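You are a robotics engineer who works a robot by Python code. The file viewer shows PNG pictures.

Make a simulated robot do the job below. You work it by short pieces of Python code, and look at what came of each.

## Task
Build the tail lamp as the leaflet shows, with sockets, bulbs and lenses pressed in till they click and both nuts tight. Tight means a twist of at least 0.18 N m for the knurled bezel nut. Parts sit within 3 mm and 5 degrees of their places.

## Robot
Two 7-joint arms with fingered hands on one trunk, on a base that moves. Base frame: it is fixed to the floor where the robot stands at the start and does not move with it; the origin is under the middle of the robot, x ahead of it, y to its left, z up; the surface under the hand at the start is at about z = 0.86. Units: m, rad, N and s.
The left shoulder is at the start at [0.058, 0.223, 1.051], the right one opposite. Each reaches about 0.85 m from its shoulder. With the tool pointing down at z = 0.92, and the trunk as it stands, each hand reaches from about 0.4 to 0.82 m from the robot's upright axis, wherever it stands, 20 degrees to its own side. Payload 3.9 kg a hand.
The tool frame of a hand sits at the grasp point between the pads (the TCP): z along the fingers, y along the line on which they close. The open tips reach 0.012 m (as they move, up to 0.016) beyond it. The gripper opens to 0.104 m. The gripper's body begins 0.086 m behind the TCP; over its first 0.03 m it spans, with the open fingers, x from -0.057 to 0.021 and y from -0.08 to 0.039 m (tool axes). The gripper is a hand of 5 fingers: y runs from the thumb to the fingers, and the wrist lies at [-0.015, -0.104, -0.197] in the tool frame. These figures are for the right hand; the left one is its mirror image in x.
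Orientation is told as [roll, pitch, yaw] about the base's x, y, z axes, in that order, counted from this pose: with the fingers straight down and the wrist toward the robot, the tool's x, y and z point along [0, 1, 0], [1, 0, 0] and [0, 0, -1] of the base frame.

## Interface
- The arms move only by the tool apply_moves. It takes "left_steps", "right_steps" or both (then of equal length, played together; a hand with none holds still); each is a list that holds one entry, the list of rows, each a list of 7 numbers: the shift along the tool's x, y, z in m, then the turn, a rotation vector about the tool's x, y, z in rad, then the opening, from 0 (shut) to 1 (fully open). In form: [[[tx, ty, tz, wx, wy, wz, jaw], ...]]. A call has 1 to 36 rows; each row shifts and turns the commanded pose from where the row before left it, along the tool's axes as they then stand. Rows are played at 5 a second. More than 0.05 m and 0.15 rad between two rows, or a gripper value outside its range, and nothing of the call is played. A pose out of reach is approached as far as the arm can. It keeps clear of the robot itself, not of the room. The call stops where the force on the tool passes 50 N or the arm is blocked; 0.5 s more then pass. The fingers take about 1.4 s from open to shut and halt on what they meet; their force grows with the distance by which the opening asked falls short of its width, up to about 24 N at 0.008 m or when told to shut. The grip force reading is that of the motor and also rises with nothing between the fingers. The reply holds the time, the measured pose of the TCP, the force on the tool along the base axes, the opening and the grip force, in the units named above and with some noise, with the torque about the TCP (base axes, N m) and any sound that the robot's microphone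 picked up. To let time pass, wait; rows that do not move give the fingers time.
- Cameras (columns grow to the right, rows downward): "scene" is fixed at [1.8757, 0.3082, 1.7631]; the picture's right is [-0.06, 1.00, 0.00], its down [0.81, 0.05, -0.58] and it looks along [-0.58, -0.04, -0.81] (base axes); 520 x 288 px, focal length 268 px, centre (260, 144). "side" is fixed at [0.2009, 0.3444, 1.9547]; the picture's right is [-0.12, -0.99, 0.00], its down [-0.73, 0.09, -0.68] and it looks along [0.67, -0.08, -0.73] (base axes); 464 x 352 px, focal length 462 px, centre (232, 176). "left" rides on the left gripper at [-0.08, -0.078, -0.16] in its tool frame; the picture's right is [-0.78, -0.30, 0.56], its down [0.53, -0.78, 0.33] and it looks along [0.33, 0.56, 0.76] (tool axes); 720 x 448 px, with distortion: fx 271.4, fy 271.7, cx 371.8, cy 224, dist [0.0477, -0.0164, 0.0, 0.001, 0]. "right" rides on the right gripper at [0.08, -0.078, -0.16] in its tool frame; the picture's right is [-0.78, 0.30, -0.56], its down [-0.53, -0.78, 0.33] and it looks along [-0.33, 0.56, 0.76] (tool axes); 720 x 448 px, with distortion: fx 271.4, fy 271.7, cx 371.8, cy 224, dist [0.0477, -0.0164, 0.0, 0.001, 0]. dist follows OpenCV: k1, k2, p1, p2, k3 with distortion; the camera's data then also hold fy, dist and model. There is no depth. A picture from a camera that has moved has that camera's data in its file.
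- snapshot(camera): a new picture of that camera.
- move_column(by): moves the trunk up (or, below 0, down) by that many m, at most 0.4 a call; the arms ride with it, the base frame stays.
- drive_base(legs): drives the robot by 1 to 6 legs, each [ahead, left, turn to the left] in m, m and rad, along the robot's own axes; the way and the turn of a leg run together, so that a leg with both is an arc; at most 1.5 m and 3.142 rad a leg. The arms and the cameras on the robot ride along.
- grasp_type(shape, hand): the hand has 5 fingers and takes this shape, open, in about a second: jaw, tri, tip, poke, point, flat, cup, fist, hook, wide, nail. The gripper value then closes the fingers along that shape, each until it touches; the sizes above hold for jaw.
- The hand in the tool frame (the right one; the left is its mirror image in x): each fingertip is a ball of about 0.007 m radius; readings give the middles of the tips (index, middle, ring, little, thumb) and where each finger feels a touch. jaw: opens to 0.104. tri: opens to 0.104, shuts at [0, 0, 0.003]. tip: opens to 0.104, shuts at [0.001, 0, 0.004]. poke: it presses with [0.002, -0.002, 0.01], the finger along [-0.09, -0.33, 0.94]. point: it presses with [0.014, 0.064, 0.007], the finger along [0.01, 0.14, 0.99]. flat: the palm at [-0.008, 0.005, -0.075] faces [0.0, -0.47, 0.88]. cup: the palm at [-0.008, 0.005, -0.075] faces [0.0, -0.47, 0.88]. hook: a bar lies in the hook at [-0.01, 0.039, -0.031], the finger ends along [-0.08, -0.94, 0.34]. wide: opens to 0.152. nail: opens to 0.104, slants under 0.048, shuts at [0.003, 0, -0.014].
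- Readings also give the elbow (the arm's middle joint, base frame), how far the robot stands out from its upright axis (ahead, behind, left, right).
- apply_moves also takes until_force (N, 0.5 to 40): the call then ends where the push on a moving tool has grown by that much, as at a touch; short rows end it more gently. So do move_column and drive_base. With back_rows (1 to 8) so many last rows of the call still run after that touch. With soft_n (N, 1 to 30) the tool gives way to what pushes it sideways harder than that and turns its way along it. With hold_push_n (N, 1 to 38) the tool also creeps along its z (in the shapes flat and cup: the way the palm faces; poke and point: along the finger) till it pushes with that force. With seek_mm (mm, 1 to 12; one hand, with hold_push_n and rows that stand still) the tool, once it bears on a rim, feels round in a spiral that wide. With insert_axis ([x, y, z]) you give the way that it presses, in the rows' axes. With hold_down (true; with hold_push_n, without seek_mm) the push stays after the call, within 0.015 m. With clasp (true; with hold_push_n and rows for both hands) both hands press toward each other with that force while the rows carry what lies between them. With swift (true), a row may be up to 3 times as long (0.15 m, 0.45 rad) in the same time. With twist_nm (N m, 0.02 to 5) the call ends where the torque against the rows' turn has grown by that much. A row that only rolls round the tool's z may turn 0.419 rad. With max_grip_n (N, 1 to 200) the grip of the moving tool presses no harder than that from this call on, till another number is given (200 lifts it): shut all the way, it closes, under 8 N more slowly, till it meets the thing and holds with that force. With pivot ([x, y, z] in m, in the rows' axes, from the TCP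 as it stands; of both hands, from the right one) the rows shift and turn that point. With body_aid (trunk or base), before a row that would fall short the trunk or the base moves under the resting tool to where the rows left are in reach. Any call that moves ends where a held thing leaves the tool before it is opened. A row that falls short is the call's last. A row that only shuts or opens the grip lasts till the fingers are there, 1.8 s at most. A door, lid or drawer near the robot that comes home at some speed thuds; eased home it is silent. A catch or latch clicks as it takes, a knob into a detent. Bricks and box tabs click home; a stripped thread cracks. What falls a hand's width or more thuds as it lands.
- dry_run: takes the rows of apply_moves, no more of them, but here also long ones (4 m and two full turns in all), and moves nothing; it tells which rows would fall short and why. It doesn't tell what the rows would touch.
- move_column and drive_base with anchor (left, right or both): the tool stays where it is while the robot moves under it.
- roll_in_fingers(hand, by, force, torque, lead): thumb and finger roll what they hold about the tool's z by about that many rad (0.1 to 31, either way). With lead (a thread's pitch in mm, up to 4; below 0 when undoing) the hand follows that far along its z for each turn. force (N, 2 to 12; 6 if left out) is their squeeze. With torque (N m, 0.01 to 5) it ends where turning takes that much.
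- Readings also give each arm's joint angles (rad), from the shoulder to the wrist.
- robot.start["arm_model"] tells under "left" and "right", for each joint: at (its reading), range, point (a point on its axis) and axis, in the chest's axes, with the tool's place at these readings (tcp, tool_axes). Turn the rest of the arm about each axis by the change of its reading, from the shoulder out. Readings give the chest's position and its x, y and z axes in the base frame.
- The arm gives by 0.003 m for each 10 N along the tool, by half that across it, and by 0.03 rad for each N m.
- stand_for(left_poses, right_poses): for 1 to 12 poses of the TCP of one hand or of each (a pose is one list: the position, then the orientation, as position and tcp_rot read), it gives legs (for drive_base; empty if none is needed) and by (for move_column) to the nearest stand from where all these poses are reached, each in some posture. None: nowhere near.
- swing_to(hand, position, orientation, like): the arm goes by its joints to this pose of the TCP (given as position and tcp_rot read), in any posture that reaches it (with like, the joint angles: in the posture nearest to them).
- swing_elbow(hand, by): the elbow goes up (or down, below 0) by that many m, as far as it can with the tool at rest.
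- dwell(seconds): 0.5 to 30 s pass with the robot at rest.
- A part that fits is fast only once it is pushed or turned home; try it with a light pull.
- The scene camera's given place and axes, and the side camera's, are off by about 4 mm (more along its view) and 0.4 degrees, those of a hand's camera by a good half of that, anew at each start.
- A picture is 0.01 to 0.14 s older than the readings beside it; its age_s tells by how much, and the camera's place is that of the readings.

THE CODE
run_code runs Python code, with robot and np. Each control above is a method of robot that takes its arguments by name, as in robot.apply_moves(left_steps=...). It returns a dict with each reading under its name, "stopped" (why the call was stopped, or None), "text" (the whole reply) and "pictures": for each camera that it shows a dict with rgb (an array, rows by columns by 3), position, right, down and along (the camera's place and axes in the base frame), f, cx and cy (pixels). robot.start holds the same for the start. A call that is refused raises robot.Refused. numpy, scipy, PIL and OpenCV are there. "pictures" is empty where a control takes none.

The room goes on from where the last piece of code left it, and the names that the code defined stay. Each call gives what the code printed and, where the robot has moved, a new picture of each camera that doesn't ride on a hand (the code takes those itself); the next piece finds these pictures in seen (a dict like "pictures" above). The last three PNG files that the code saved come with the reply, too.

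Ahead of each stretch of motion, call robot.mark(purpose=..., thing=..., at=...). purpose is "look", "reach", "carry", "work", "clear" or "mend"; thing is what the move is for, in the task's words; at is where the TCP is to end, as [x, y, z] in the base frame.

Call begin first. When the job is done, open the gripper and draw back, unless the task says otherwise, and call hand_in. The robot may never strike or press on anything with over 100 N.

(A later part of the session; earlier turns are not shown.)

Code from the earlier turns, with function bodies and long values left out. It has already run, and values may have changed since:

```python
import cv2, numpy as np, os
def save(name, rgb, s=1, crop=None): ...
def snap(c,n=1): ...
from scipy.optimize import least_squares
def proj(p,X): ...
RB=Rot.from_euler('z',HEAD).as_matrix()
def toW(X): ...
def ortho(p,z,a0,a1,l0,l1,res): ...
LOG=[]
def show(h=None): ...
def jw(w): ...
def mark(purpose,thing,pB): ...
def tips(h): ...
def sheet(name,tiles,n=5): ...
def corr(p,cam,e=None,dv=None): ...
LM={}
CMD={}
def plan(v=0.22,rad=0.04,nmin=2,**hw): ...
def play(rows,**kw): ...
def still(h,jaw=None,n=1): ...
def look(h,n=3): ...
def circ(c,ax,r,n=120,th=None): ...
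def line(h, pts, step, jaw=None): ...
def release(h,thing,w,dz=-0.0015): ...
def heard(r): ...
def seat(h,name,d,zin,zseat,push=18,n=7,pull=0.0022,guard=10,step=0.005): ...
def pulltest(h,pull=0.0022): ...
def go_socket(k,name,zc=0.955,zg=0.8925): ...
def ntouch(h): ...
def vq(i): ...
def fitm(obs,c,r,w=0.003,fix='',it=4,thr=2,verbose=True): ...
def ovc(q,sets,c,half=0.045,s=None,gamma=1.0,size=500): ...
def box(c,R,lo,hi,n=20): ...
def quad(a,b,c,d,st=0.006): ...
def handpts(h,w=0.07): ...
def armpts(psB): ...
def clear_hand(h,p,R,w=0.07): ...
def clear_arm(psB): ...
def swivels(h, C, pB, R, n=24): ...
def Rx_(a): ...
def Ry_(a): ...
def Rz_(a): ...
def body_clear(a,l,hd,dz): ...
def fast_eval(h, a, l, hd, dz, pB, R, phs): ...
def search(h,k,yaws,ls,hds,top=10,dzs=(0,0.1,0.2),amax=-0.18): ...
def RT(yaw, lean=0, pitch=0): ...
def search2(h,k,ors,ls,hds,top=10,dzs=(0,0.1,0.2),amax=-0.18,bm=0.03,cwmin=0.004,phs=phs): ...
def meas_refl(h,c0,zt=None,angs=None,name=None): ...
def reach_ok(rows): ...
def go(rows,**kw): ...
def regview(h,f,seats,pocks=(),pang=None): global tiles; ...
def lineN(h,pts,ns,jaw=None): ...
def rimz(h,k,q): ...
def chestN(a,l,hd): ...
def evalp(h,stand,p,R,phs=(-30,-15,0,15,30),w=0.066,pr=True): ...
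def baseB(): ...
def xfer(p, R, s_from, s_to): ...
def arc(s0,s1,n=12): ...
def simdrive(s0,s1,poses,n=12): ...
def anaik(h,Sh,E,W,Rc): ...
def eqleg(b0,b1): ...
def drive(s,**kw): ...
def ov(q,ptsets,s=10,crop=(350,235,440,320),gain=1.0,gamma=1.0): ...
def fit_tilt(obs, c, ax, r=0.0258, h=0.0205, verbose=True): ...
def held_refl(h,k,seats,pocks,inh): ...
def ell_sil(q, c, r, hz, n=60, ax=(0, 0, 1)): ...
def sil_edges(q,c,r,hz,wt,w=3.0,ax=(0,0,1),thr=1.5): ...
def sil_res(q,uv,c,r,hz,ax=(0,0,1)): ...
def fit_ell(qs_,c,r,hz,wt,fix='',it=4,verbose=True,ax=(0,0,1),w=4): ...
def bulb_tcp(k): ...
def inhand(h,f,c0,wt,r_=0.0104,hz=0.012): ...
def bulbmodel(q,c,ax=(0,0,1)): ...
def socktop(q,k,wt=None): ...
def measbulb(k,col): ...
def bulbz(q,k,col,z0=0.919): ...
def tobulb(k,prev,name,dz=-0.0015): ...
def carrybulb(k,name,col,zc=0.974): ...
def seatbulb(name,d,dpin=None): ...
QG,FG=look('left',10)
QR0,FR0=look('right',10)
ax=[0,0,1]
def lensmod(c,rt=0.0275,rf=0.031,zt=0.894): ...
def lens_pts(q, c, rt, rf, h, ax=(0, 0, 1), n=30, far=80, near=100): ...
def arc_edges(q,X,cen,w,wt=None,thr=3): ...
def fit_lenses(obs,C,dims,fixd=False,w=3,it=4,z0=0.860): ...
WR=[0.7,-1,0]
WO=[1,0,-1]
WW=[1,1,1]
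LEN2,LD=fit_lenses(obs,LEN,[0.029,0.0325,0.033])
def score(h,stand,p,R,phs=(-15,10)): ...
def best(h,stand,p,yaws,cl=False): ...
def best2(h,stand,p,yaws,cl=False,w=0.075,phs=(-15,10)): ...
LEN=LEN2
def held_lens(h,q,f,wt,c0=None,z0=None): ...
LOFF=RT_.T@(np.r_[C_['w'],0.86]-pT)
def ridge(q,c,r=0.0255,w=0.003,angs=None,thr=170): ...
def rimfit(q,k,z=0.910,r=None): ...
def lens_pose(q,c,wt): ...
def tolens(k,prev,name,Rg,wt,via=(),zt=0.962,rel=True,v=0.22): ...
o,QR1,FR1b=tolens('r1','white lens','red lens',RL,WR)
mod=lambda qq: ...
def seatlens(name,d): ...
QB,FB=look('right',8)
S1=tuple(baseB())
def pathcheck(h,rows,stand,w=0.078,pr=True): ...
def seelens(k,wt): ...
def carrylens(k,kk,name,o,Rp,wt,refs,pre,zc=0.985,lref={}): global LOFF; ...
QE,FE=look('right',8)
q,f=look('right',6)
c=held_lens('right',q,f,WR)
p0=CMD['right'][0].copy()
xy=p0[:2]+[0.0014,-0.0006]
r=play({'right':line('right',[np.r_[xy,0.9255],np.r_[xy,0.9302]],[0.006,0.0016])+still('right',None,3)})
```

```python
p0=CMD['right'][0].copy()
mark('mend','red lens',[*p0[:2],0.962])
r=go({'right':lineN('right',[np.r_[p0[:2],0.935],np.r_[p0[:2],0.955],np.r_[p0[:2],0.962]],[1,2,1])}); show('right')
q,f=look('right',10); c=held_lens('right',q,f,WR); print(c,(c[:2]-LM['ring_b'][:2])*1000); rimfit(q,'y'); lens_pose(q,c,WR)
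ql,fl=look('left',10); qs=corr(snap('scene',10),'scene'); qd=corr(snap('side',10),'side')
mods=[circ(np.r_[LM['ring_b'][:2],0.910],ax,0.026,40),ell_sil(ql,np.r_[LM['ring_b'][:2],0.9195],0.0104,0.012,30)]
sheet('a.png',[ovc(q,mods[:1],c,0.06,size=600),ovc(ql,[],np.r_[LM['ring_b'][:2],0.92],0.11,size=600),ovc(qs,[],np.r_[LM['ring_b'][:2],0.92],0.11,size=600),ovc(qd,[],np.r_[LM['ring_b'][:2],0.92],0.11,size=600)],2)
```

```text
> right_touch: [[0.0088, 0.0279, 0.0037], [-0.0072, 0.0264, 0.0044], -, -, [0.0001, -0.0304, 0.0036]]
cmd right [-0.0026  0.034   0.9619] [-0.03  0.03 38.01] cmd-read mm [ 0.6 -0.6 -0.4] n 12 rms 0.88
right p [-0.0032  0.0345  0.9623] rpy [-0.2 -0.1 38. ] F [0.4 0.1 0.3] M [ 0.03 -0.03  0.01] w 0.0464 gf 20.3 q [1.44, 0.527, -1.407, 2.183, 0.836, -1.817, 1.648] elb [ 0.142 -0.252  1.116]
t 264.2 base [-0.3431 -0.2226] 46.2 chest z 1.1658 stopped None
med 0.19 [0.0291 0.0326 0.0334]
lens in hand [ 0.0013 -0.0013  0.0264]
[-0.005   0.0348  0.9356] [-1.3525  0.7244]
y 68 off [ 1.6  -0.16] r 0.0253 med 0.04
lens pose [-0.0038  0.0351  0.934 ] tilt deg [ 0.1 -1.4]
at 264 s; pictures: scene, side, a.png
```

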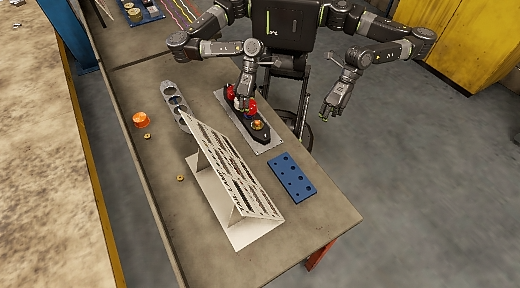

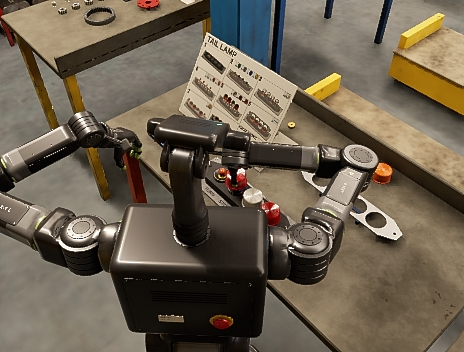

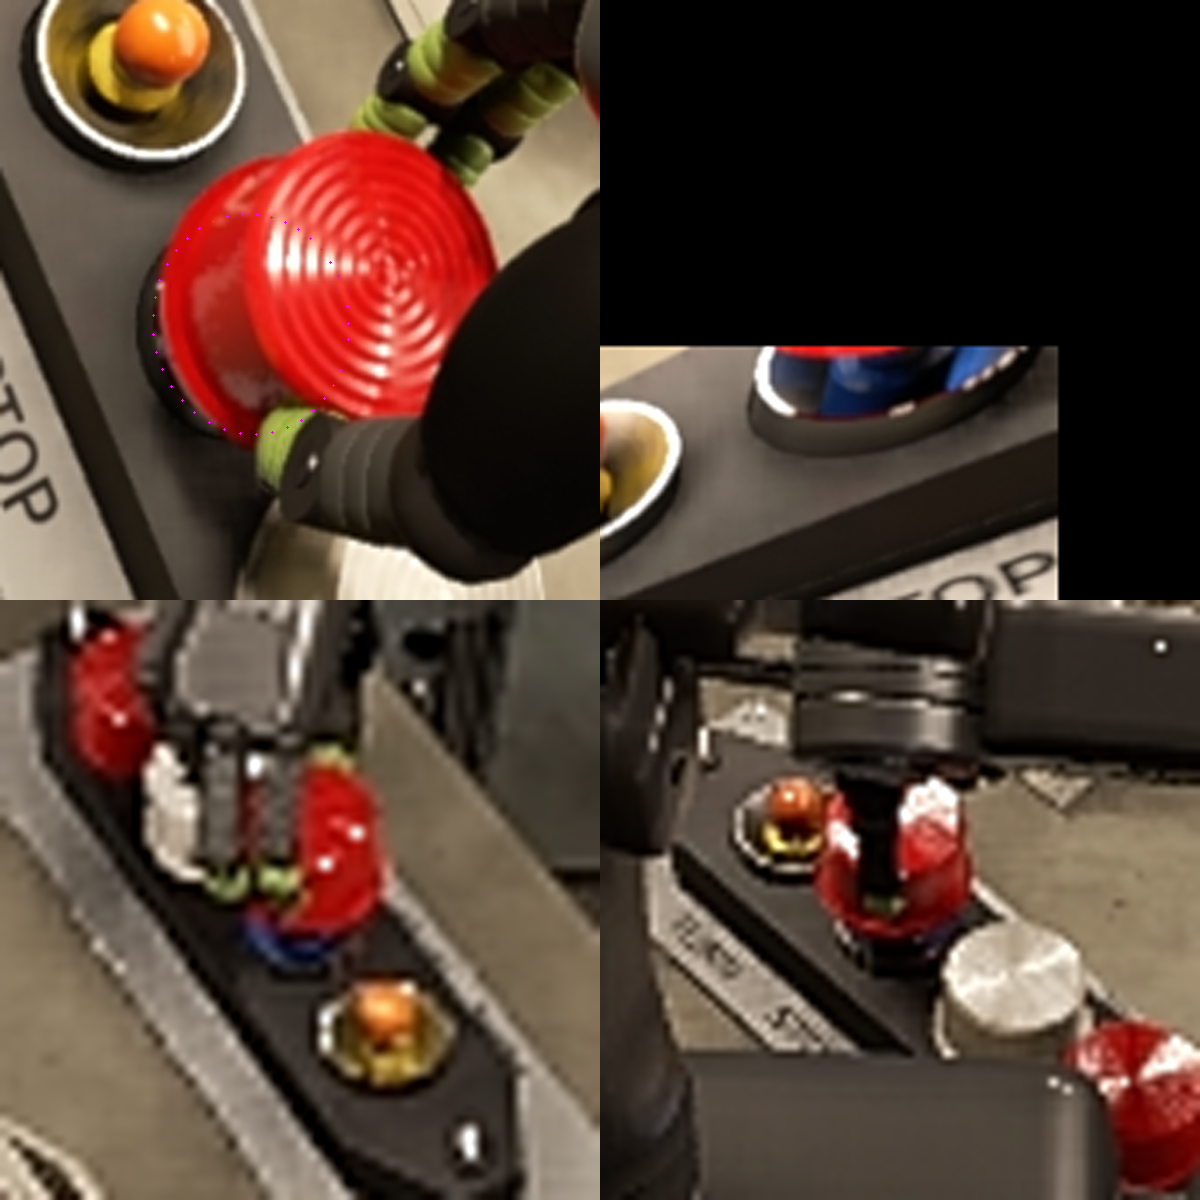

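```python
p0=CMD['right'][0].copy(); xy=p0[:2]+[0.0023,-0.0008]
mark('work','red lens',[*xy,0.926])
r=go({'right':lineN('right',[np.r_[xy,0.955],np.r_[xy,0.944],np.r_[xy,0.940]],[1,1,1])}); show('right')
q,f=look('right',10); c=held_lens('right',q,f,WR); print(c,(c[:2]-LM['ring_b'][:2])*1000); rimfit(q,'y')
C_,_=fit_lenses({'w':[(q,WW,1)]},{'w':LM['ring_w'][:2]},LD,fixd=True,z0=0.8995); print((C_['w']-LM['ring_w'][:2])*1000)
for nm,qq in (('seated',QE),):
    C_,_=fit_lenses({'b':[(qq,WR,1)]},{'b':LM['ring_b'][:2]},LD,fixd=True,z0=0.8995); print(nm,(C_['b']-LM['ring_b'][:2])*1000); rimfit(qq,'y')
```

```text
> right_touch: [[0.0092, 0.0268, 0.004], [-0.0068, 0.0254, 0.0037], -, -, [0.0004, -0.0292, 0.0026]]
cmd right [-0.0005  0.0335  0.9402] [-0.02  0.   38.  ] cmd-read mm [1.8 0.7 1.8] n 12 rms 0.9
right p [-0.0023  0.0327  0.9384] rpy [-0.1 -0.1 38. ] F [-0.2  0.5 -1.2] M [-0.02 -0.02 -0.01] w 0.0465 gf 19.6 q [1.398, 0.541, -1.442, 2.183, 0.777, -1.785, 1.653] elb [ 0.14  -0.257  1.103]
t 265.1 base [-0.3431 -0.2226] 46.2 chest z 1.1658 stopped None
med 0.18 [0.0291 0.0326 0.0334]
lens in hand [ 0.0007 -0.0014  0.0264]
[-0.0031  0.0329  0.913 ] [ 0.5763 -1.1992]
y 60 off [1.11 0.07] r 0.0253 med 0.04
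med 0.3 [0.0291 0.0326 0.0334]
[ 1.1848 -0.273 ]
med 0.11 [0.0291 0.0326 0.0334]
seated [ 0.1534 -0.2689]
y 54 off [ 0.24 -0.21] r 0.0253 med 0.05
at 265 s; pictures: scene, side
```

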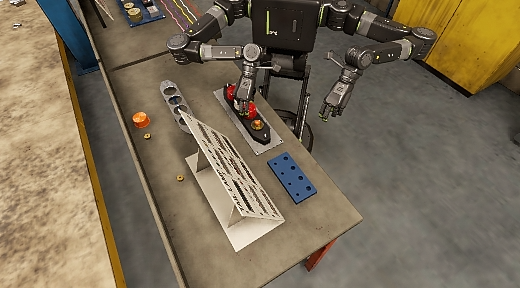

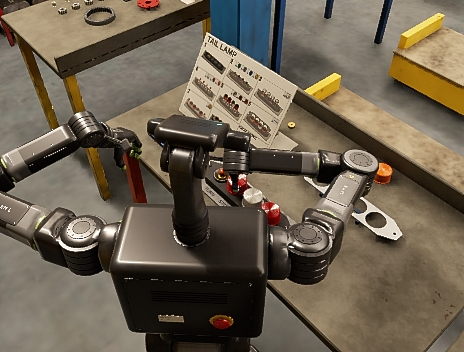

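```python
p0=CMD['right'][0].copy(); xy=p0[:2]+[0.0003,0.001]
r=go({'right':line('right',[np.r_[xy,0.938],np.r_[xy,0.9255]],[0.004,0.004])},until_force=6); show('right')
r=play({'right':still('right',None,7)},hold_push_n=22); show('right'); tips('right')
```

```text
> right_touch: [[0.0089, 0.0268, 0.0041], [-0.0062, 0.026, 0.0043], -, -, [0.0012, -0.0301, 0.0021]]
cmd right [-0.0001  0.0342  0.9255] [-0.02  0.02 38.01] cmd-read mm [ 0.5  0.5 -2.2] n 12 rms 0.86
right p [-0.0006  0.0337  0.9277] rpy [-0.1  0.  37.9] F [ 0.4 -0.9  2.3] M [0.05 0.02 0.02] w 0.0468 gf 20.4 q [1.382, 0.543, -1.477, 2.169, 0.745, -1.752, 1.662] elb [ 0.14  -0.259  1.102]
t 266.4 base [-0.3431 -0.2226] 46.2 chest z 1.1675 stopped None
   > left_mean force: [-0.08, 0.27, 0.1]
   > right_mean force: [-1.96, -1.04, 16.91]
   > right_touch: [[0.0082, 0.0262, 0.0028], [-0.0077, 0.0258, 0.003], -, -, [-0.0005, -0.03, 0.0029]]
   > heard: snap
cmd right [-0.0004  0.0343  0.9133] [-0.01 -0.01 38.  ] cmd-read mm [  0.2   0.2 -11.1] n 12 rms 0.89
right p [-0.0006  0.0341  0.9244] rpy [ 0.3 -0.4 37.9] F [ 0.9 -3.4 21.5] M [-0.09  0.12 -0.02] w 0.0473 gf 20.2 q [1.372, 0.545, -1.478, 2.166, 0.726, -1.745, 1.665] elb [ 0.139 -0.257  1.098]
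t 268.0 base [-0.3431 -0.2226] 46.2 chest z 1.1685 stopped None
right [[0.0096, 0.0311, 0.0032], [-0.009, 0.0286, 0.003], [-0.0257, -0.0041, -0.0664], [-0.0368, -0.005, -0.071], [-0.0009, -0.0358, 0.0027]]
at 268 s; pictures: scene, side
```

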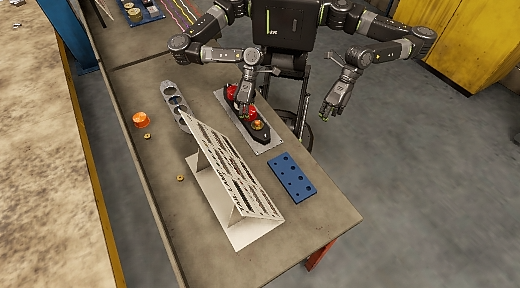

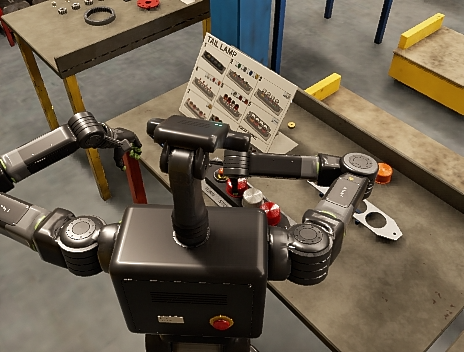

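```python
p0=CMD['right'][0].copy(); xy=p0[:2]
r=play({'right':line('right',[np.r_[xy,0.924],np.r_[xy,0.9278]],[0.006,0.002])+still('right',None,3)}); show('right')
```

```text
> left_mean force: [0.04, 0.0, -0.13]
   > right_mean force: [-0.42, 1.11, -4.71]
   > right_touch: [[0.0099, 0.0258, 0.005], [-0.0072, 0.026, 0.0049], -, -, [0.0021, -0.0301, 0.0033]]
cmd right [-0.0005  0.0344  0.9279] [-0.01 -0.03 37.99] cmd-read mm [0.5 0.9 1.5] n 12 rms 0.82
right p [-0.001   0.0336  0.9264] rpy [-0.2  0.1 38. ] F [-1.2  0.2 -5.8] M [-0.04  0.04 -0.02] w 0.0463 gf 20.2 q [1.375, 0.541, -1.47, 2.169, 0.744, -1.759, 1.66] elb [ 0.14  -0.259  1.098]
t 269.5 base [-0.3431 -0.2226] 46.2 chest z 1.1695 stopped None
at 270 s; pictures: scene, side
```

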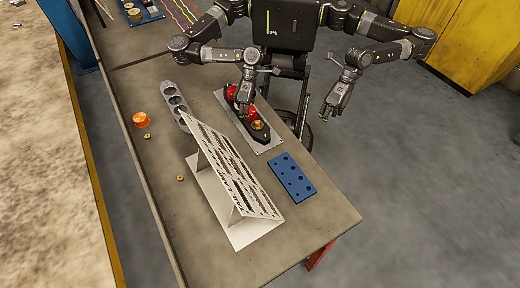

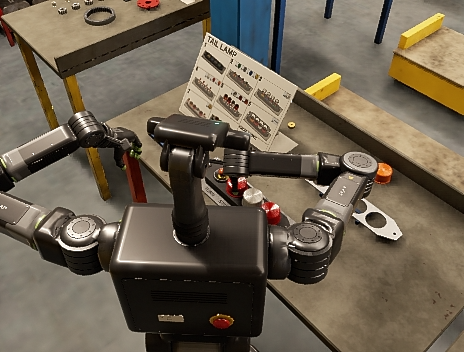

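```python
for y,ln in ((90,0),(90,-6),(85,-8),(95,-6)): print(y,ln,end=' '); evalp('right',S1,(0.406,-0.2035,0.888),RT(y,ln),w=0.076)
for y,ln in ((45,-6),(55,-6),(55,-8)): print(y,ln,end=' '); evalp('right',S1,(-0.003,0.104,0.928),RT(y,ln),w=0.072)
Ro=RT(88,-7); t=np.r_[LEN['o']+[-0.0002,-0.0003],0.888]-Ro@[0,-0.0015,0]
p0=CMD['right'][0].copy()
rows=plan(right=[(np.r_[p0[:2],0.968],None,jw(0.078)),((0.13,-0.06,0.968),RT(52,-2),None),(t+[-0.004,0,0.062],Ro,None),(t,Ro,None)],v=0.22,rad=0.035)
pathcheck('right',rows,S1); print(reach_ok(rows))
```

```text
90 0 [ 0.406 -0.204  0.888] hand 289 wall 4 arm [83, 107, 107, 107, 107] marg ['0.64j6', '0.74j6', '0.74j5', '0.47j5', '0.18j5'] q4 [np.float64(0.8)] elb [[0.15, -0.44, 1.12]]
90 -6 [ 0.406 -0.204  0.888] hand 287 wall 10 arm [71, 101, 107, 107, 107] marg ['0.72j6', '0.85j6', '0.82j5', '0.54j5', '0.23j5'] q4 [np.float64(0.97)] elb [[0.14, -0.46, 1.13]]
85 -8 [ 0.406 -0.204  0.888] hand 289 wall 11 arm [62, 97, 107, 107, 107] marg ['0.79j6', '0.93j6', '0.91j5', '0.63j5', '0.20j3'] q4 [np.float64(1.09)] elb [[0.14, -0.48, 1.12]]
95 -6 [ 0.406 -0.204  0.888] hand 285 wall 12 arm [76, 104, 107, 107, 107] marg ['0.67j6', '0.79j6', '0.77j5', '0.49j5', '0.20j5'] q4 [np.float64(0.9)] elb [[0.15, -0.45, 1.13]]
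45 -6 [-0.003  0.104  0.928] hand 97 wall 416 arm [35, 93, 147, 147, 147] marg ['0.14j6', '0.26j6', '0.41j6', '0.58j6', '0.49j3'] q4 [np.float64(1.87)] elb [[0.12, -0.2, 1.15]]
55 -6 [-0.003  0.104  0.928] hand 102 wall 418 arm [33, 92, 147, 147, 147] marg ['0.25j6', '0.37j6', '0.52j6', '0.61j4', '0.47j3'] q4 [np.float64(1.91)] elb [[0.12, -0.21, 1.14]]
55 -8 [-0.003  0.104  0.928] hand 102 wall 419 arm [33, 92, 147, 147, 147] marg ['0.22j6', '0.34j6', '0.49j6', '0.62j4', '0.48j3'] q4 [np.float64(1.9)] elb [[0.12, -0.21, 1.14]]
[-0.001  0.034  0.936] 37 hand 94 wall 406 arm [112, 155, 155] [0.24, 0.36, 0.36]
[0.003 0.032 0.955] 37 hand 101 wall 404 arm [122, 173, 173] [0.22, 0.35, 0.35]
[0.025 0.016 0.968] 40 hand 92 wall 385 arm [129, 173, 173] [0.27, 0.31, 0.31]
[ 0.059 -0.009  0.968] 44 hand 73 wall 353 arm [129, 173, 173] [0.28, 0.28, 0.28]
[ 0.094 -0.034  0.968] 48 hand 66 wall 321 arm [129, 173, 173] [0.28, 0.28, 0.28]
[ 0.129 -0.058  0.968] 51 hand 70 wall 289 arm [129, 173, 173] [0.31, 0.31, 0.31]
[ 0.167 -0.079  0.966] 56 hand 84 wall 256 arm [129, 173, 173] [0.38, 0.38, 0.29]
[ 0.205 -0.099  0.963] 61 hand 104 wall 219 arm [129, 173, 173] [0.48, 0.48, 0.36]
[ 0.243 -0.119  0.961] 66 hand 130 wall 184 arm [129, 173, 173] [0.6, 0.6, 0.41]
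[ 0.28  -0.138  0.958] 71 hand 159 wall 150 arm [131, 173, 173] [0.75, 0.71, 0.4]
[ 0.318 -0.158  0.956] 76 hand 190 wall 117 arm [133, 173, 173] [0.92, 0.75, 0.34]
[ 0.356 -0.178  0.953] 81 hand 223 wall 89 arm [136, 172, 172] [0.94, 0.81, 0.21]
[ 0.39  -0.196  0.946] 86 hand 254 wall 58 arm [138, 165, 165] [0.89, 0.8, 0.29]
[ 0.404 -0.202  0.919] 88 hand 274 wall 34 arm [126, 139, 139] [0.89, 0.76, 0.43]
[ 0.406 -0.202  0.896] 88 hand 283 wall 15 arm [115, 115, 115] [0.92, 0.77, 0.48]
[ 0.406 -0.202  0.888] 88 hand 286 wall 11 arm [107, 107, 107] [0.93, 0.76, 0.47]
True
at 270 s; pictures: scene, side
```

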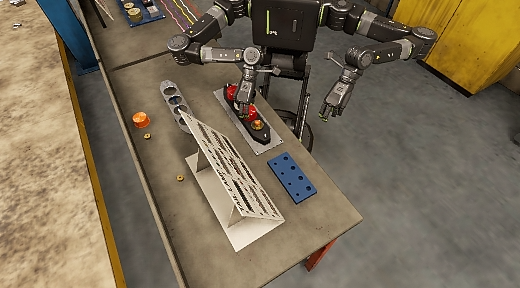

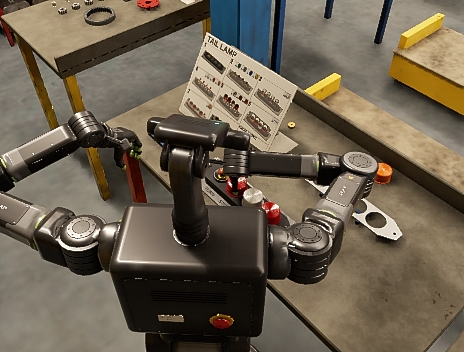

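```python
r=play({'right':release('right','red lens',0.072,dz=-0.0025)})
p0=CMD['right'][0].copy(); mark('reach','amber lens',t)
rows=plan(right=[(np.r_[p0[:2],0.968],None,jw(0.078)),((0.13,-0.06,0.968),RT(52,-2),None),(t+[-0.004,0,0.062],Ro,None),(t,Ro,None)],v=0.22,rad=0.035)
r=go(rows); show('right')
o,QF,FF=seelens('o',WO); save('b.png',QF['rgb'],2)
```

```text
cmd right [-0.0003  0.0343  0.9256] [-0.01 -0.   38.01] cmd-read mm [ 0.2  0.8 -1.2] n 12 rms 1.07
cmd right [ 0.4063 -0.202   0.888 ] [-7.04 -0.01 88.04] cmd-read mm [-3.4  1.3  2.3] n 12 rms 0.88
right p [ 0.4097 -0.2033  0.8857] rpy [-6.8 -0.1 87.7] F [ 0.7 -0.1 -0.3] M [ 0.    0.   -0.01] w 0.0784 gf 0.0 q [1.229, 1.183, -1.248, 1.016, 1.983, -1.016, -1.126] elb [ 0.141 -0.468  1.12 ]
t 274.3 base [-0.3431 -0.2226] 46.2 chest z 1.1671 stopped None
med 0.3 [0.0291 0.0326 0.0334]
{'o': array([ 0.4053, -0.2022])} [0.0056 0.     0.0261]
at 274 s; pictures: scene, side, a.png, b.png
```

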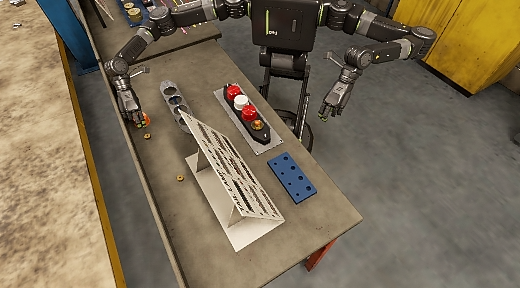

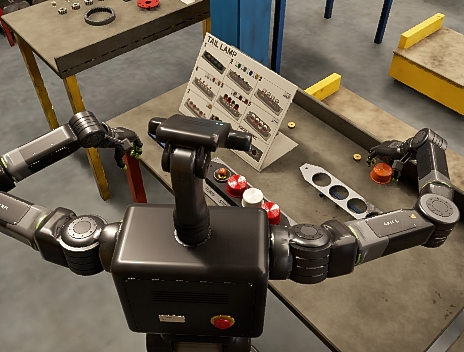

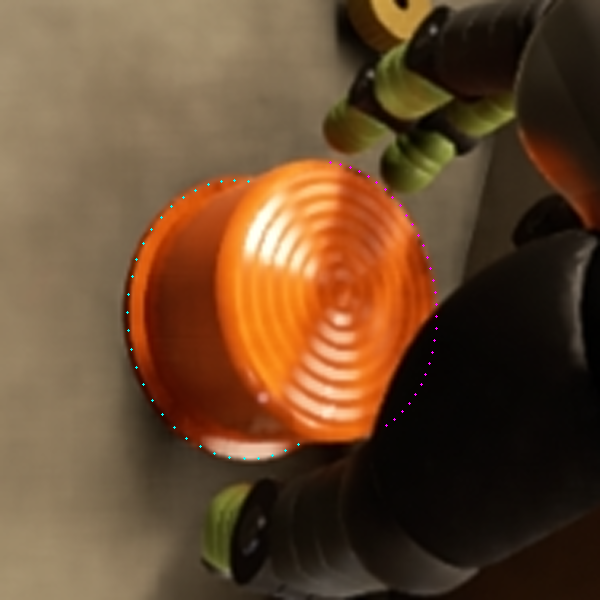

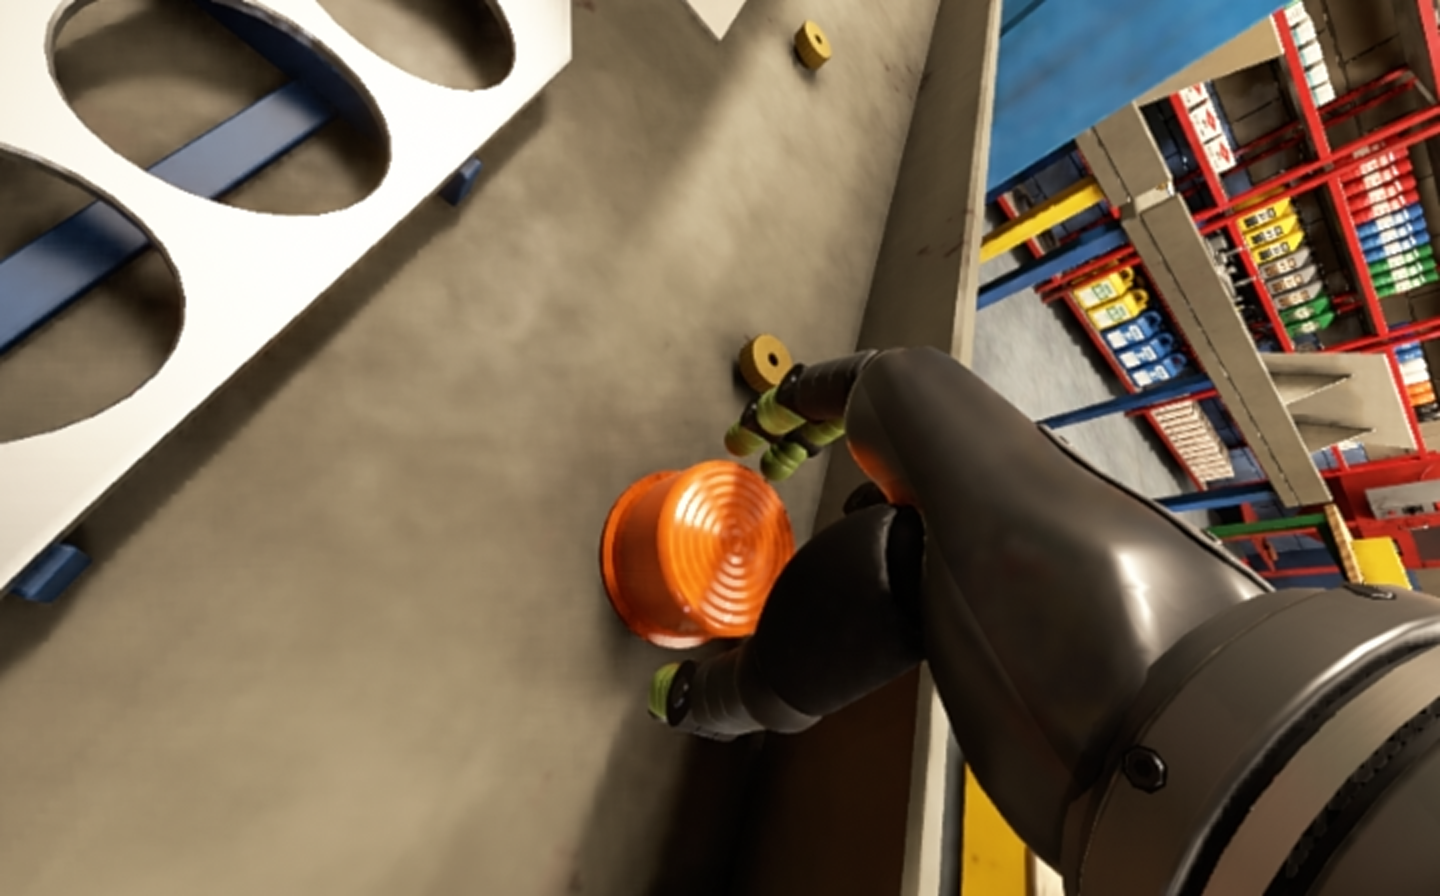

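```python
Rp=RT(46,-7)
pre=lambda p0:[(p0+[-0.003,0,0.06],None,None),((0.12,-0.03,0.985),RT(55,-7),None),((0.03,0.07,0.985),RT(48,-7),None)]
hov=np.r_[LM['ring_y'][:2],0.964]
rows=plan(right=[*pre(CMD['right'][0]),(np.r_[hov[:2],0.985],Rp,None),(hov,Rp,None)],v=0.2,rad=0.05); pathcheck('right',rows,S1,0.06); print(reach_ok(rows))
```

```text
[ 0.406 -0.202  0.895] 88 hand 290 wall 15 arm [114, 114, 114] [0.92, 0.76, 0.47]
[ 0.404 -0.201  0.915] 88 hand 281 wall 31 arm [124, 134, 134] [0.9, 0.77, 0.44]
[ 0.392 -0.195  0.94 ] 87 hand 262 wall 57 arm [135, 159, 159] [0.89, 0.79, 0.32]
[ 0.366 -0.179  0.953] 83 hand 235 wall 82 arm [137, 172, 172] [0.93, 0.82, 0.18]
[ 0.333 -0.159  0.957] 79 hand 202 wall 109 arm [135, 173, 173] [0.97, 0.77, 0.28]
[ 0.3   -0.139  0.961] 76 hand 170 wall 137 arm [135, 173, 173] [0.83, 0.73, 0.35]
[ 0.267 -0.119  0.966] 72 hand 140 wall 168 arm [134, 173, 173] [0.7, 0.7, 0.37]
[ 0.234 -0.099  0.97 ] 68 hand 112 wall 199 arm [135, 173, 173] [0.58, 0.58, 0.35]
[ 0.201 -0.079  0.974] 64 hand 89 wall 231 arm [136, 173, 173] [0.49, 0.49, 0.3]
[ 0.168 -0.059  0.979] 60 hand 70 wall 263 arm [137, 173, 173] [0.42, 0.42, 0.28]
[ 0.136 -0.038  0.982] 56 hand 60 wall 295 arm [139, 173, 173] [0.38, 0.38, 0.38]
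[ 0.106 -0.013  0.985] 53 hand 58 wall 323 arm [140, 173, 173] [0.37, 0.37, 0.37]
[0.079 0.015 0.985] 51 hand 65 wall 348 arm [140, 173, 173] [0.39, 0.41, 0.41]
[0.053 0.044 0.985] 49 hand 84 wall 372 arm [141, 173, 173] [0.33, 0.46, 0.46]
[0.027 0.073 0.985] 47 hand 105 wall 397 arm [142, 173, 173] [0.27, 0.45, 0.54]
[0.003 0.098 0.984] 46 hand 124 wall 420 arm [143, 173, 173] [0.24, 0.41, 0.6]
[-0.003  0.104  0.971] 46 hand 123 wall 424 arm [136, 173, 173] [0.24, 0.41, 0.6]
[-0.003  0.104  0.964] 46 hand 120 wall 423 arm [132, 173, 173] [0.25, 0.42, 0.61]
True
at 274 s; pictures: scene, side
```

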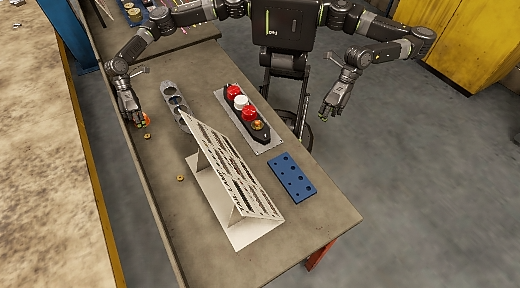

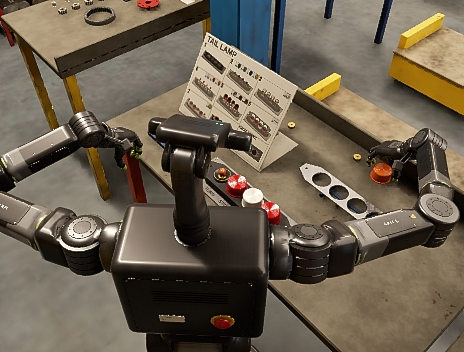

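```python
q,f,c=carrylens('o','y','amber lens',np.array([0.0029,0,0]),Rp,WO,'y',pre,lref={'b':WR})
QH,FH=q,f
```

```text
> left_mean force: [0.02, 0.11, 0.05]
   > right_mean force: [-0.11, -0.05, 0.33]
   > right_touch: [[0.0083, 0.0264, 0.0039], [-0.008, 0.0263, 0.0043], -, -, [0.0001, -0.0301, 0.0024]]
cmd right [ 0.4031 -0.2003  0.8877] [-7.08  0.02 88.  ] cmd-read mm [ 0.  -1.5  1.4] n 12 rms 0.86
right p [ 0.4031 -0.1988  0.8863] rpy [-6.8 -0.1 87.7] F [-0.6 -0.3 -0.2] M [0.03 0.01 0.  ] w 0.0469 gf 20.2 q [1.225, 1.196, -1.25, 1.052, 1.972, -1.004, -1.1] elb [ 0.137 -0.468  1.12 ]
t 276.9 base [-0.3431 -0.2226] 46.2 chest z 1.1671 stopped None
med 0.29 [0.0291 0.0326 0.0334]
[ 0.0013 -0.      0.0275]
   > right_touch: [[0.0073, 0.0258, 0.0053], [-0.0082, 0.0267, 0.0035], -, -, [-0.001, -0.03, 0.0023]]
cmd right [-0.0049  0.1056  0.966 ] [-6.92 -0.01 46.  ] cmd-read mm [-0.2  0.8  0.2] n 12 rms 0.85
right p [-0.0047  0.1048  0.9658] rpy [-6.6  0.1 45.9] F [ 0.6 -0.6 -0.8] M [-0.04  0.01  0.  ] w 0.0463 gf 20.2 q [1.506, 0.34, -1.456, 1.899, 0.84, -1.738, 1.422] elb [ 0.115 -0.195  1.133]
t 281.6 base [-0.3431 -0.2226] 46.2 chest z 1.1664 stopped None
right [[0.009, 0.03, 0.004], [-0.009, 0.031, 0.0038], [-0.0246, -0.0058, -0.0661], [-0.0363, -0.0051, -0.0708], [-0.0009, -0.035, 0.003]]
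med 0.3 [0.0291 0.0326 0.0334]
lens in hand [0.001  0.0002 0.0275]
y few 1
med 0.2 [0.0291 0.0326 0.0334]
lens b [ 1.02 -1.28]
lens off [-0.19 -0.5 ]
lens pose [-0.0049  0.1035  0.9402] tilt deg [ 2.9 -0.6]
at 282 s; pictures: scene, side, a.png
```

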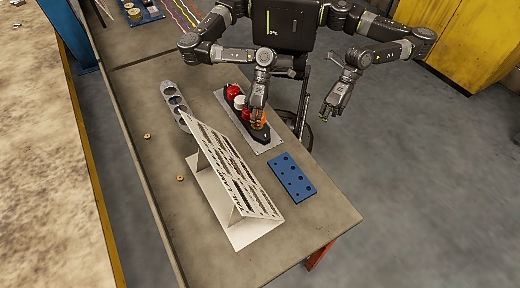

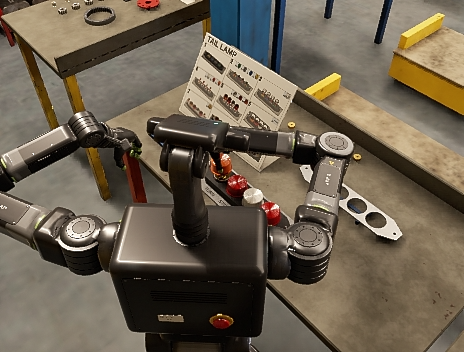

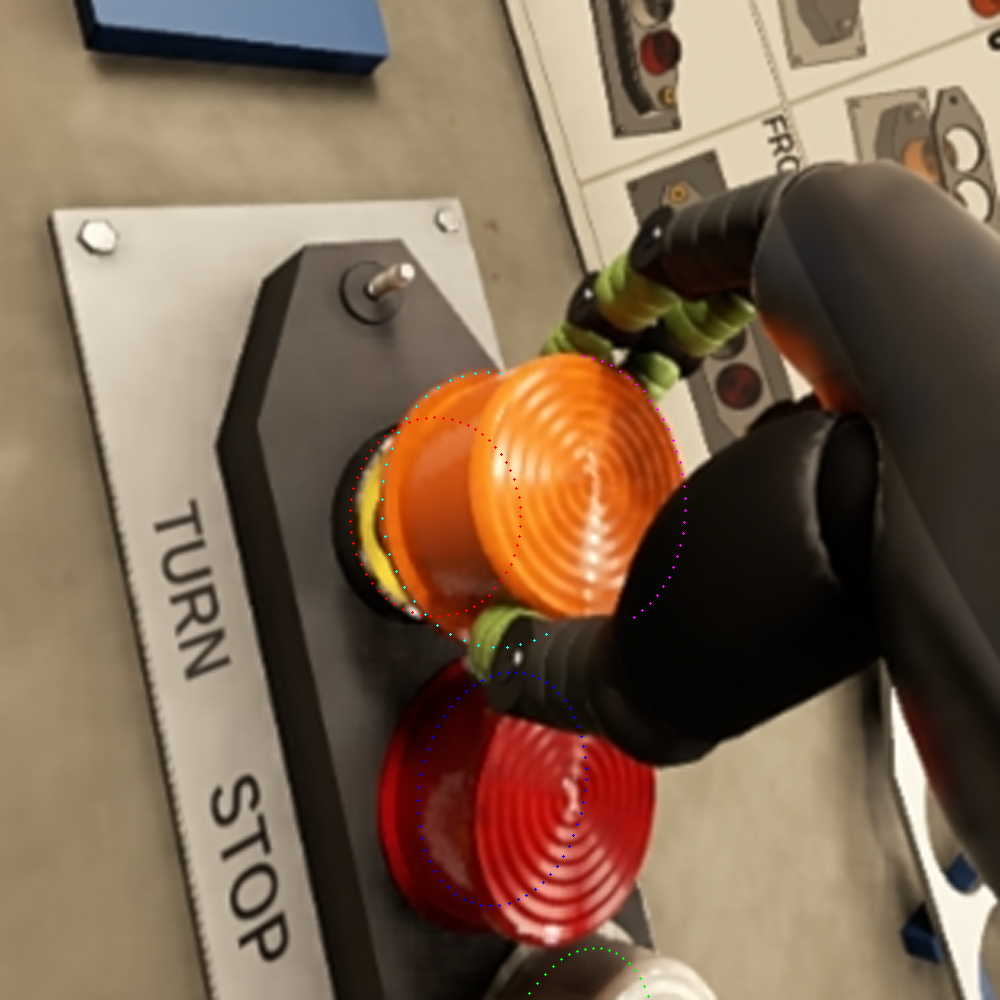

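```python
print({k:v.round(4).tolist() for k,v in LM.items() if k.startswith(('bolt','boss','pc','pock'))})
def lensfit_u(q,c,wtA,wtB):
    x=c.copy(); w=2.5
    for it in range(3):
        A,B=lens_pts(q,x,*LD,n=40); E=[arc_edges(q,A,x+[0,0,LD[2]],w,wtA),arc_edges(q,B,x,w,wtB)]
        s=least_squares(lambda v:np.concatenate([np.sum((proj(q,toW(X))-uv)*nn,1)[ok]/0.3 for X,(uv,nn,ok) in zip(lens_pts(q,np.r_[v,c[2]],*LD,n=40),E)]),x[:2],loss='cauchy',f_scale=1.0,x_scale=0.001); x[:2]=s.x; w=1.5
    print('lens',x,np.median(np.abs(s.fun)).round(2)); return x
c2=lensfit_u(q,c,WR,WR)
pk,_=fitm([(q,np.arange(130,225,3),[-1,-1,-1])],np.r_[LM['ring_y'][:2],0.8995],0.027,0.003,fix='zr',thr=1)
print((pk[:2]-LM['ring_y'][:2])*1000,(c2[:2]-LM['ring_y'][:2])*1000)
bl=[k for k in LM if k.startswith(('bolt','boss'))]
sheet('a.png',[ovc(q,list(lens_pts(q,c2,*LD))+[circ(pk,ax,0.027,th=np.arange(130,225,3)),circ(np.r_[pk[:2],0.91],ax,0.026,th=np.arange(130,225,3))],c+[0,0,0.005],0.055,size=700,gamma=0.7),ovc(q,[circ(LM[k],ax,0.006,20) for k in bl],np.array([-0.01,0.19,0.88]),0.08,size=700)],2)
```

```text
{'bolt_bl': [0.0537, 0.1998, 0.87], 'bolt_br': [0.0514, -0.2027, 0.87], 'bolt_fl': [-0.0582, 0.2004, 0.87], 'bolt_fr': [-0.0605, -0.2019, 0.87], 'pc_bl': [0.0623, 0.2086, 0.8676], 'pc_br': [0.06, -0.211, 0.8676], 'pc_fl': [-0.0675, 0.2089, 0.8676], 'pc_fr': [-0.0696, -0.2109, 0.8675], 'pock_b': [-0.0033, 0.0341, 0.8995], 'pock_w': [-0.0038, -0.0358, 0.8992], 'pock_g': [-0.0043, -0.1059, 0.8991], 'pock_y': [-0.0031, 0.1041, 0.899]}
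lens [-0.0041  0.1037  0.9388] 1.5
fit [-0.0027  0.1032  0.8995] 0.027 med 0.1 [32]
[ 0.5415 -0.9281] [-0.8173 -0.4489]
at 282 s; pictures: a.png
```

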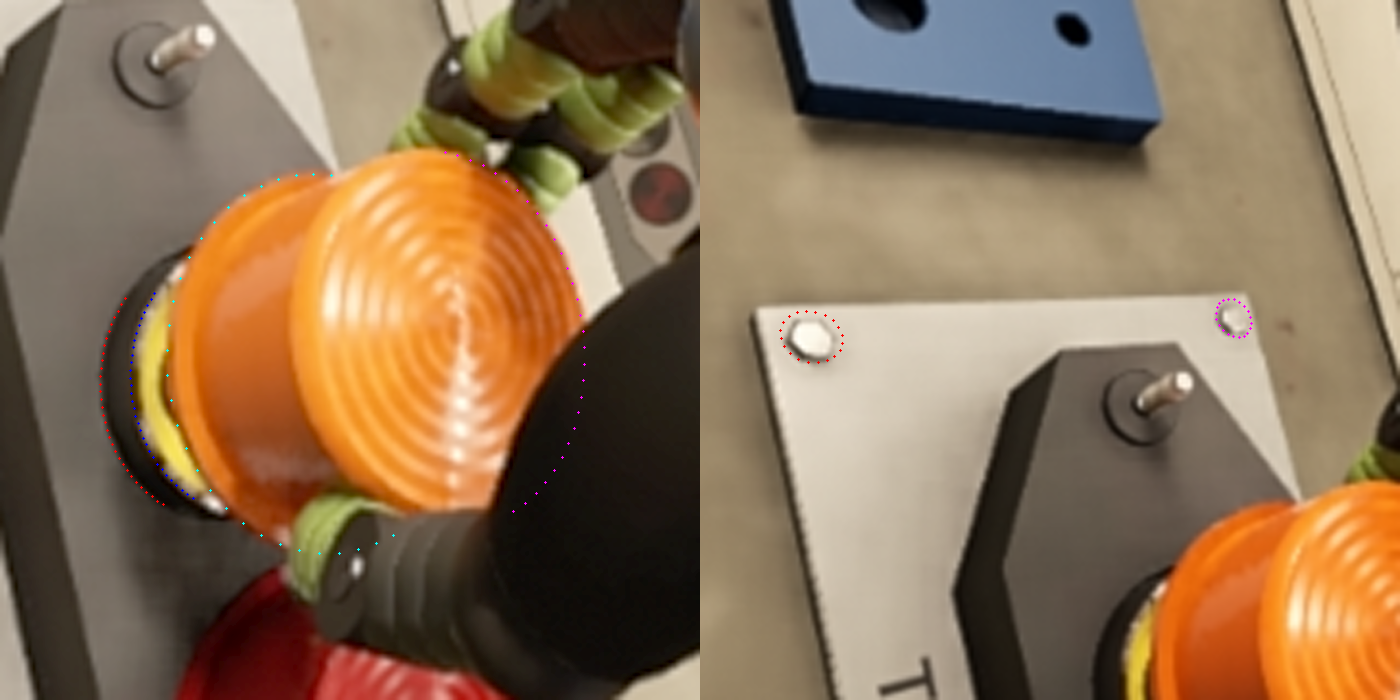

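```python
p0=CMD['right'][0].copy(); xy=p0[:2]+[0.0013,-0.0005]; zs=0.8995-(Rp@LOFF)[2]; print(zs)
mark('carry','amber lens',[*xy,zs])
r=go({'right':line('right',[np.r_[xy,zs+0.019],np.r_[xy,zs-0.0003]],[0.005,0.004])},until_force=5); show('right')
q,f=look('right',6); c=held_lens('right',q,f,WO); print(c,(c[:2]-LM['ring_y'][:2])*1000)
C_,_=fit_lenses({'b':[(q,WR,1)]},{'b':LM['ring_b'][:2]},LD,fixd=True,z0=0.8995); print((C_['b']-LM['ring_b'][:2])*1000)
```

```text
0.926906433973499
   > right_touch: [[0.0084, 0.0256, 0.0035], [-0.0084, 0.0269, 0.0034], -, -, [-0.0003, -0.03, 0.0032]]
cmd right [-0.0036  0.1052  0.9266] [-6.96 -0.01 46.  ] cmd-read mm [ 0.5  0.9 -0.2] n 12 rms 0.93
right p [-0.0041  0.1043  0.9268] rpy [-6.6  0.1 45.9] F [ 0.3 -0.1  1.3] M [0.02 0.01 0.  ] w 0.0461 gf 20.2 q [1.436, 0.346, -1.504, 1.888, 0.757, -1.689, 1.442] elb [ 0.117 -0.199  1.112]
t 284.1 base [-0.3431 -0.2226] 46.2 chest z 1.1665 stopped None
med 0.2 [0.0291 0.0326 0.0334]
lens in hand [0.0014 0.0005 0.0274]
[-0.0024  0.104   0.8999] [ 0.8758 -0.1727]
med 0.21 [0.0291 0.0326 0.0334]
[ 0.9091 -1.7353]
at 284 s; pictures: scene, side
```

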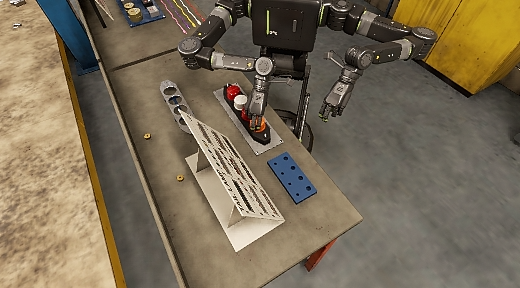

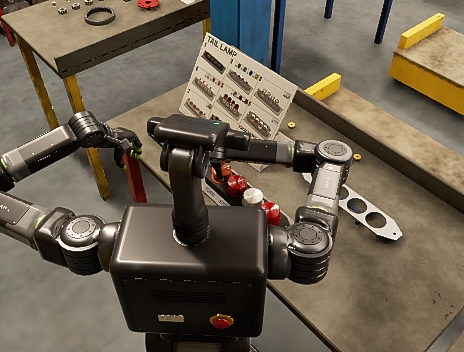

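```python
mark('work','amber lens',[*xy,zs-0.001])
axis=[float(v) for v in CMD['right'][1].T@np.array([0,0,-1.])]
try:
    r=play({'right':still('right',None,6)},hold_push_n=14,insert_axis=axis)
except robot.Refused as e:
    print('refused',e); r=play({'right':still('right',None,6)},hold_push_n=14)
show('right')
```

```text
> left_mean force: [-0.29, -0.06, 0.07]
   > right_mean force: [0.05, -2.51, 10.38]
   > right_touch: [[0.0082, 0.0261, 0.0037], [-0.0079, 0.0268, 0.0034], -, -, [-0.0007, -0.0306, 0.0032]]
   > heard: snap
cmd right [-0.004   0.105   0.9172] [-6.96 -0.03 46.  ] cmd-read mm [-0.1 -0.8 -7.5] n 12 rms 0.87
right p [-0.0039  0.1058  0.9247] rpy [-6.6 -0.4 45.5] F [ 3.7 -1.5 12.6] M [ 0.   -0.01 -0.06] w 0.0461 gf 20.3 q [1.429, 0.344, -1.508, 1.883, 0.744, -1.686, 1.445] elb [ 0.113 -0.197  1.107]
t 285.6 base [-0.3431 -0.2226] 46.2 chest z 1.1664 stopped None
at 286 s; pictures: scene, side
```

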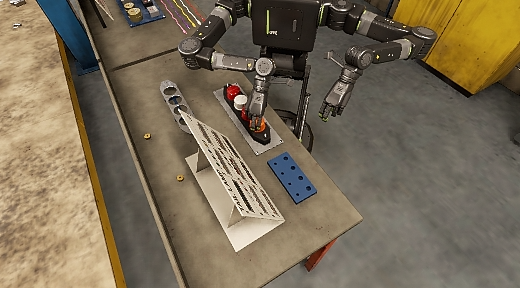

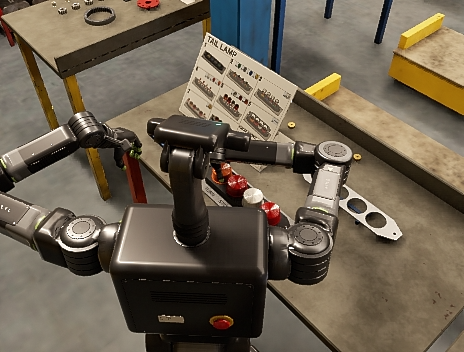

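```python
p0=CMD['right'][0].copy(); xy=p0[:2]+[0.0005,-0.0002]
r=play({'right':line('right',[np.r_[xy,0.9235],np.r_[xy,0.9268]],[0.0065,0.002])+still('right',None,3)}); show('right')
QI,FI=look('right',10)
```

```text
> left_mean force: [-0.14, -0.29, 0.18]
   > right_mean force: [-0.12, -2.51, -1.05]
   > right_touch: [[0.0079, 0.0257, 0.0038], [-0.008, 0.0273, 0.0044], -, -, [0.0001, -0.03, 0.0033]]
cmd right [-0.0034  0.1048  0.9269] [-6.93  0.01 46.01] cmd-read mm [-1.4  0.1  1. ] n 12 rms 0.9
right p [-0.002   0.1047  0.9259] rpy [-6.8  0.1 45.9] F [ 1.4 -1.8 -0.5] M [ 0.01 -0.03  0.  ] w 0.046 gf 19.9 q [1.433, 0.346, -1.503, 1.887, 0.752, -1.691, 1.438] elb [ 0.112 -0.198  1.114]
t 287.0 base [-0.3431 -0.2226] 46.2 chest z 1.1676 stopped None
at 287 s; pictures: scene, side
```

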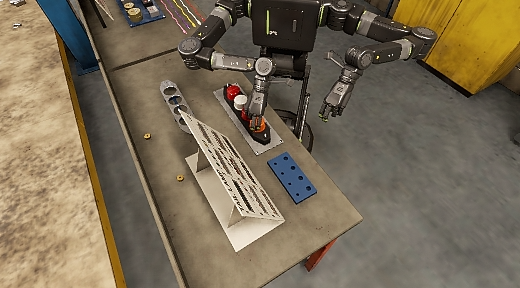

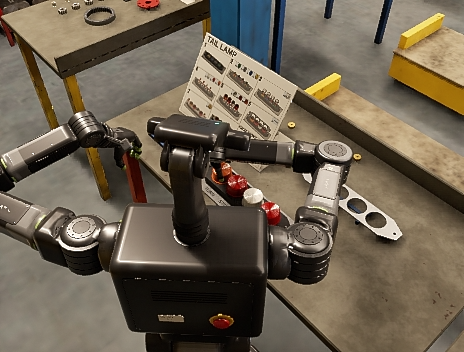

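```python
p0=CMD['right'][0].copy()
r=play({'right':line('right',[p0+[0,0,0.0013]],0.002)+still('right',None,3)}); show('right')
```

```text
> left_mean force: [0.07, -0.11, 0.13]
   > right_mean force: [1.2, -0.54, -4.37]
   > right_touch: [[0.0078, 0.0273, 0.0038], [-0.0078, 0.0268, 0.0043], -, -, [0.0009, -0.0303, 0.0036]]
cmd right [-0.0033  0.105   0.9283] [-6.94 -0.01 45.99] cmd-read mm [-1.1  0.7  2. ] n 12 rms 0.9
right p [-0.0023  0.1043  0.9263] rpy [-6.6 -0.1 46.1] F [ 0.8  1.2 -5.1] M [0.03 0.02 0.07] w 0.0461 gf 20.3 q [1.433, 0.349, -1.501, 1.894, 0.754, -1.689, 1.436] elb [ 0.115 -0.195  1.11 ]
t 287.9 base [-0.3431 -0.2226] 46.2 chest z 1.167 stopped None
at 288 s; pictures: scene, side
```

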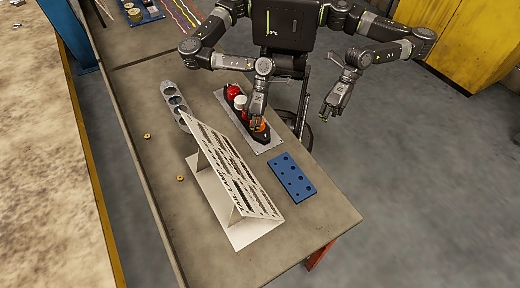

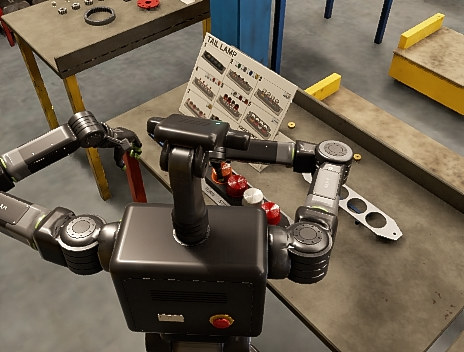

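```python
qd=corr(snap('side',12),'side'); qs=corr(snap('scene',12),'scene')
ims=[ortho(q,0.878,0.18,0.30,-0.43,0.02,0.0003) for q in (QB,QF,QR1,QG,QR0)]
save('a.png',np.vstack(ims[:3])); save('b.png',np.vstack(ims[3:]+[ortho(qd,0.878,0.18,0.30,-0.43,0.02,0.0003)]))
```

```text
at 288 s; pictures: a.png, b.png
```

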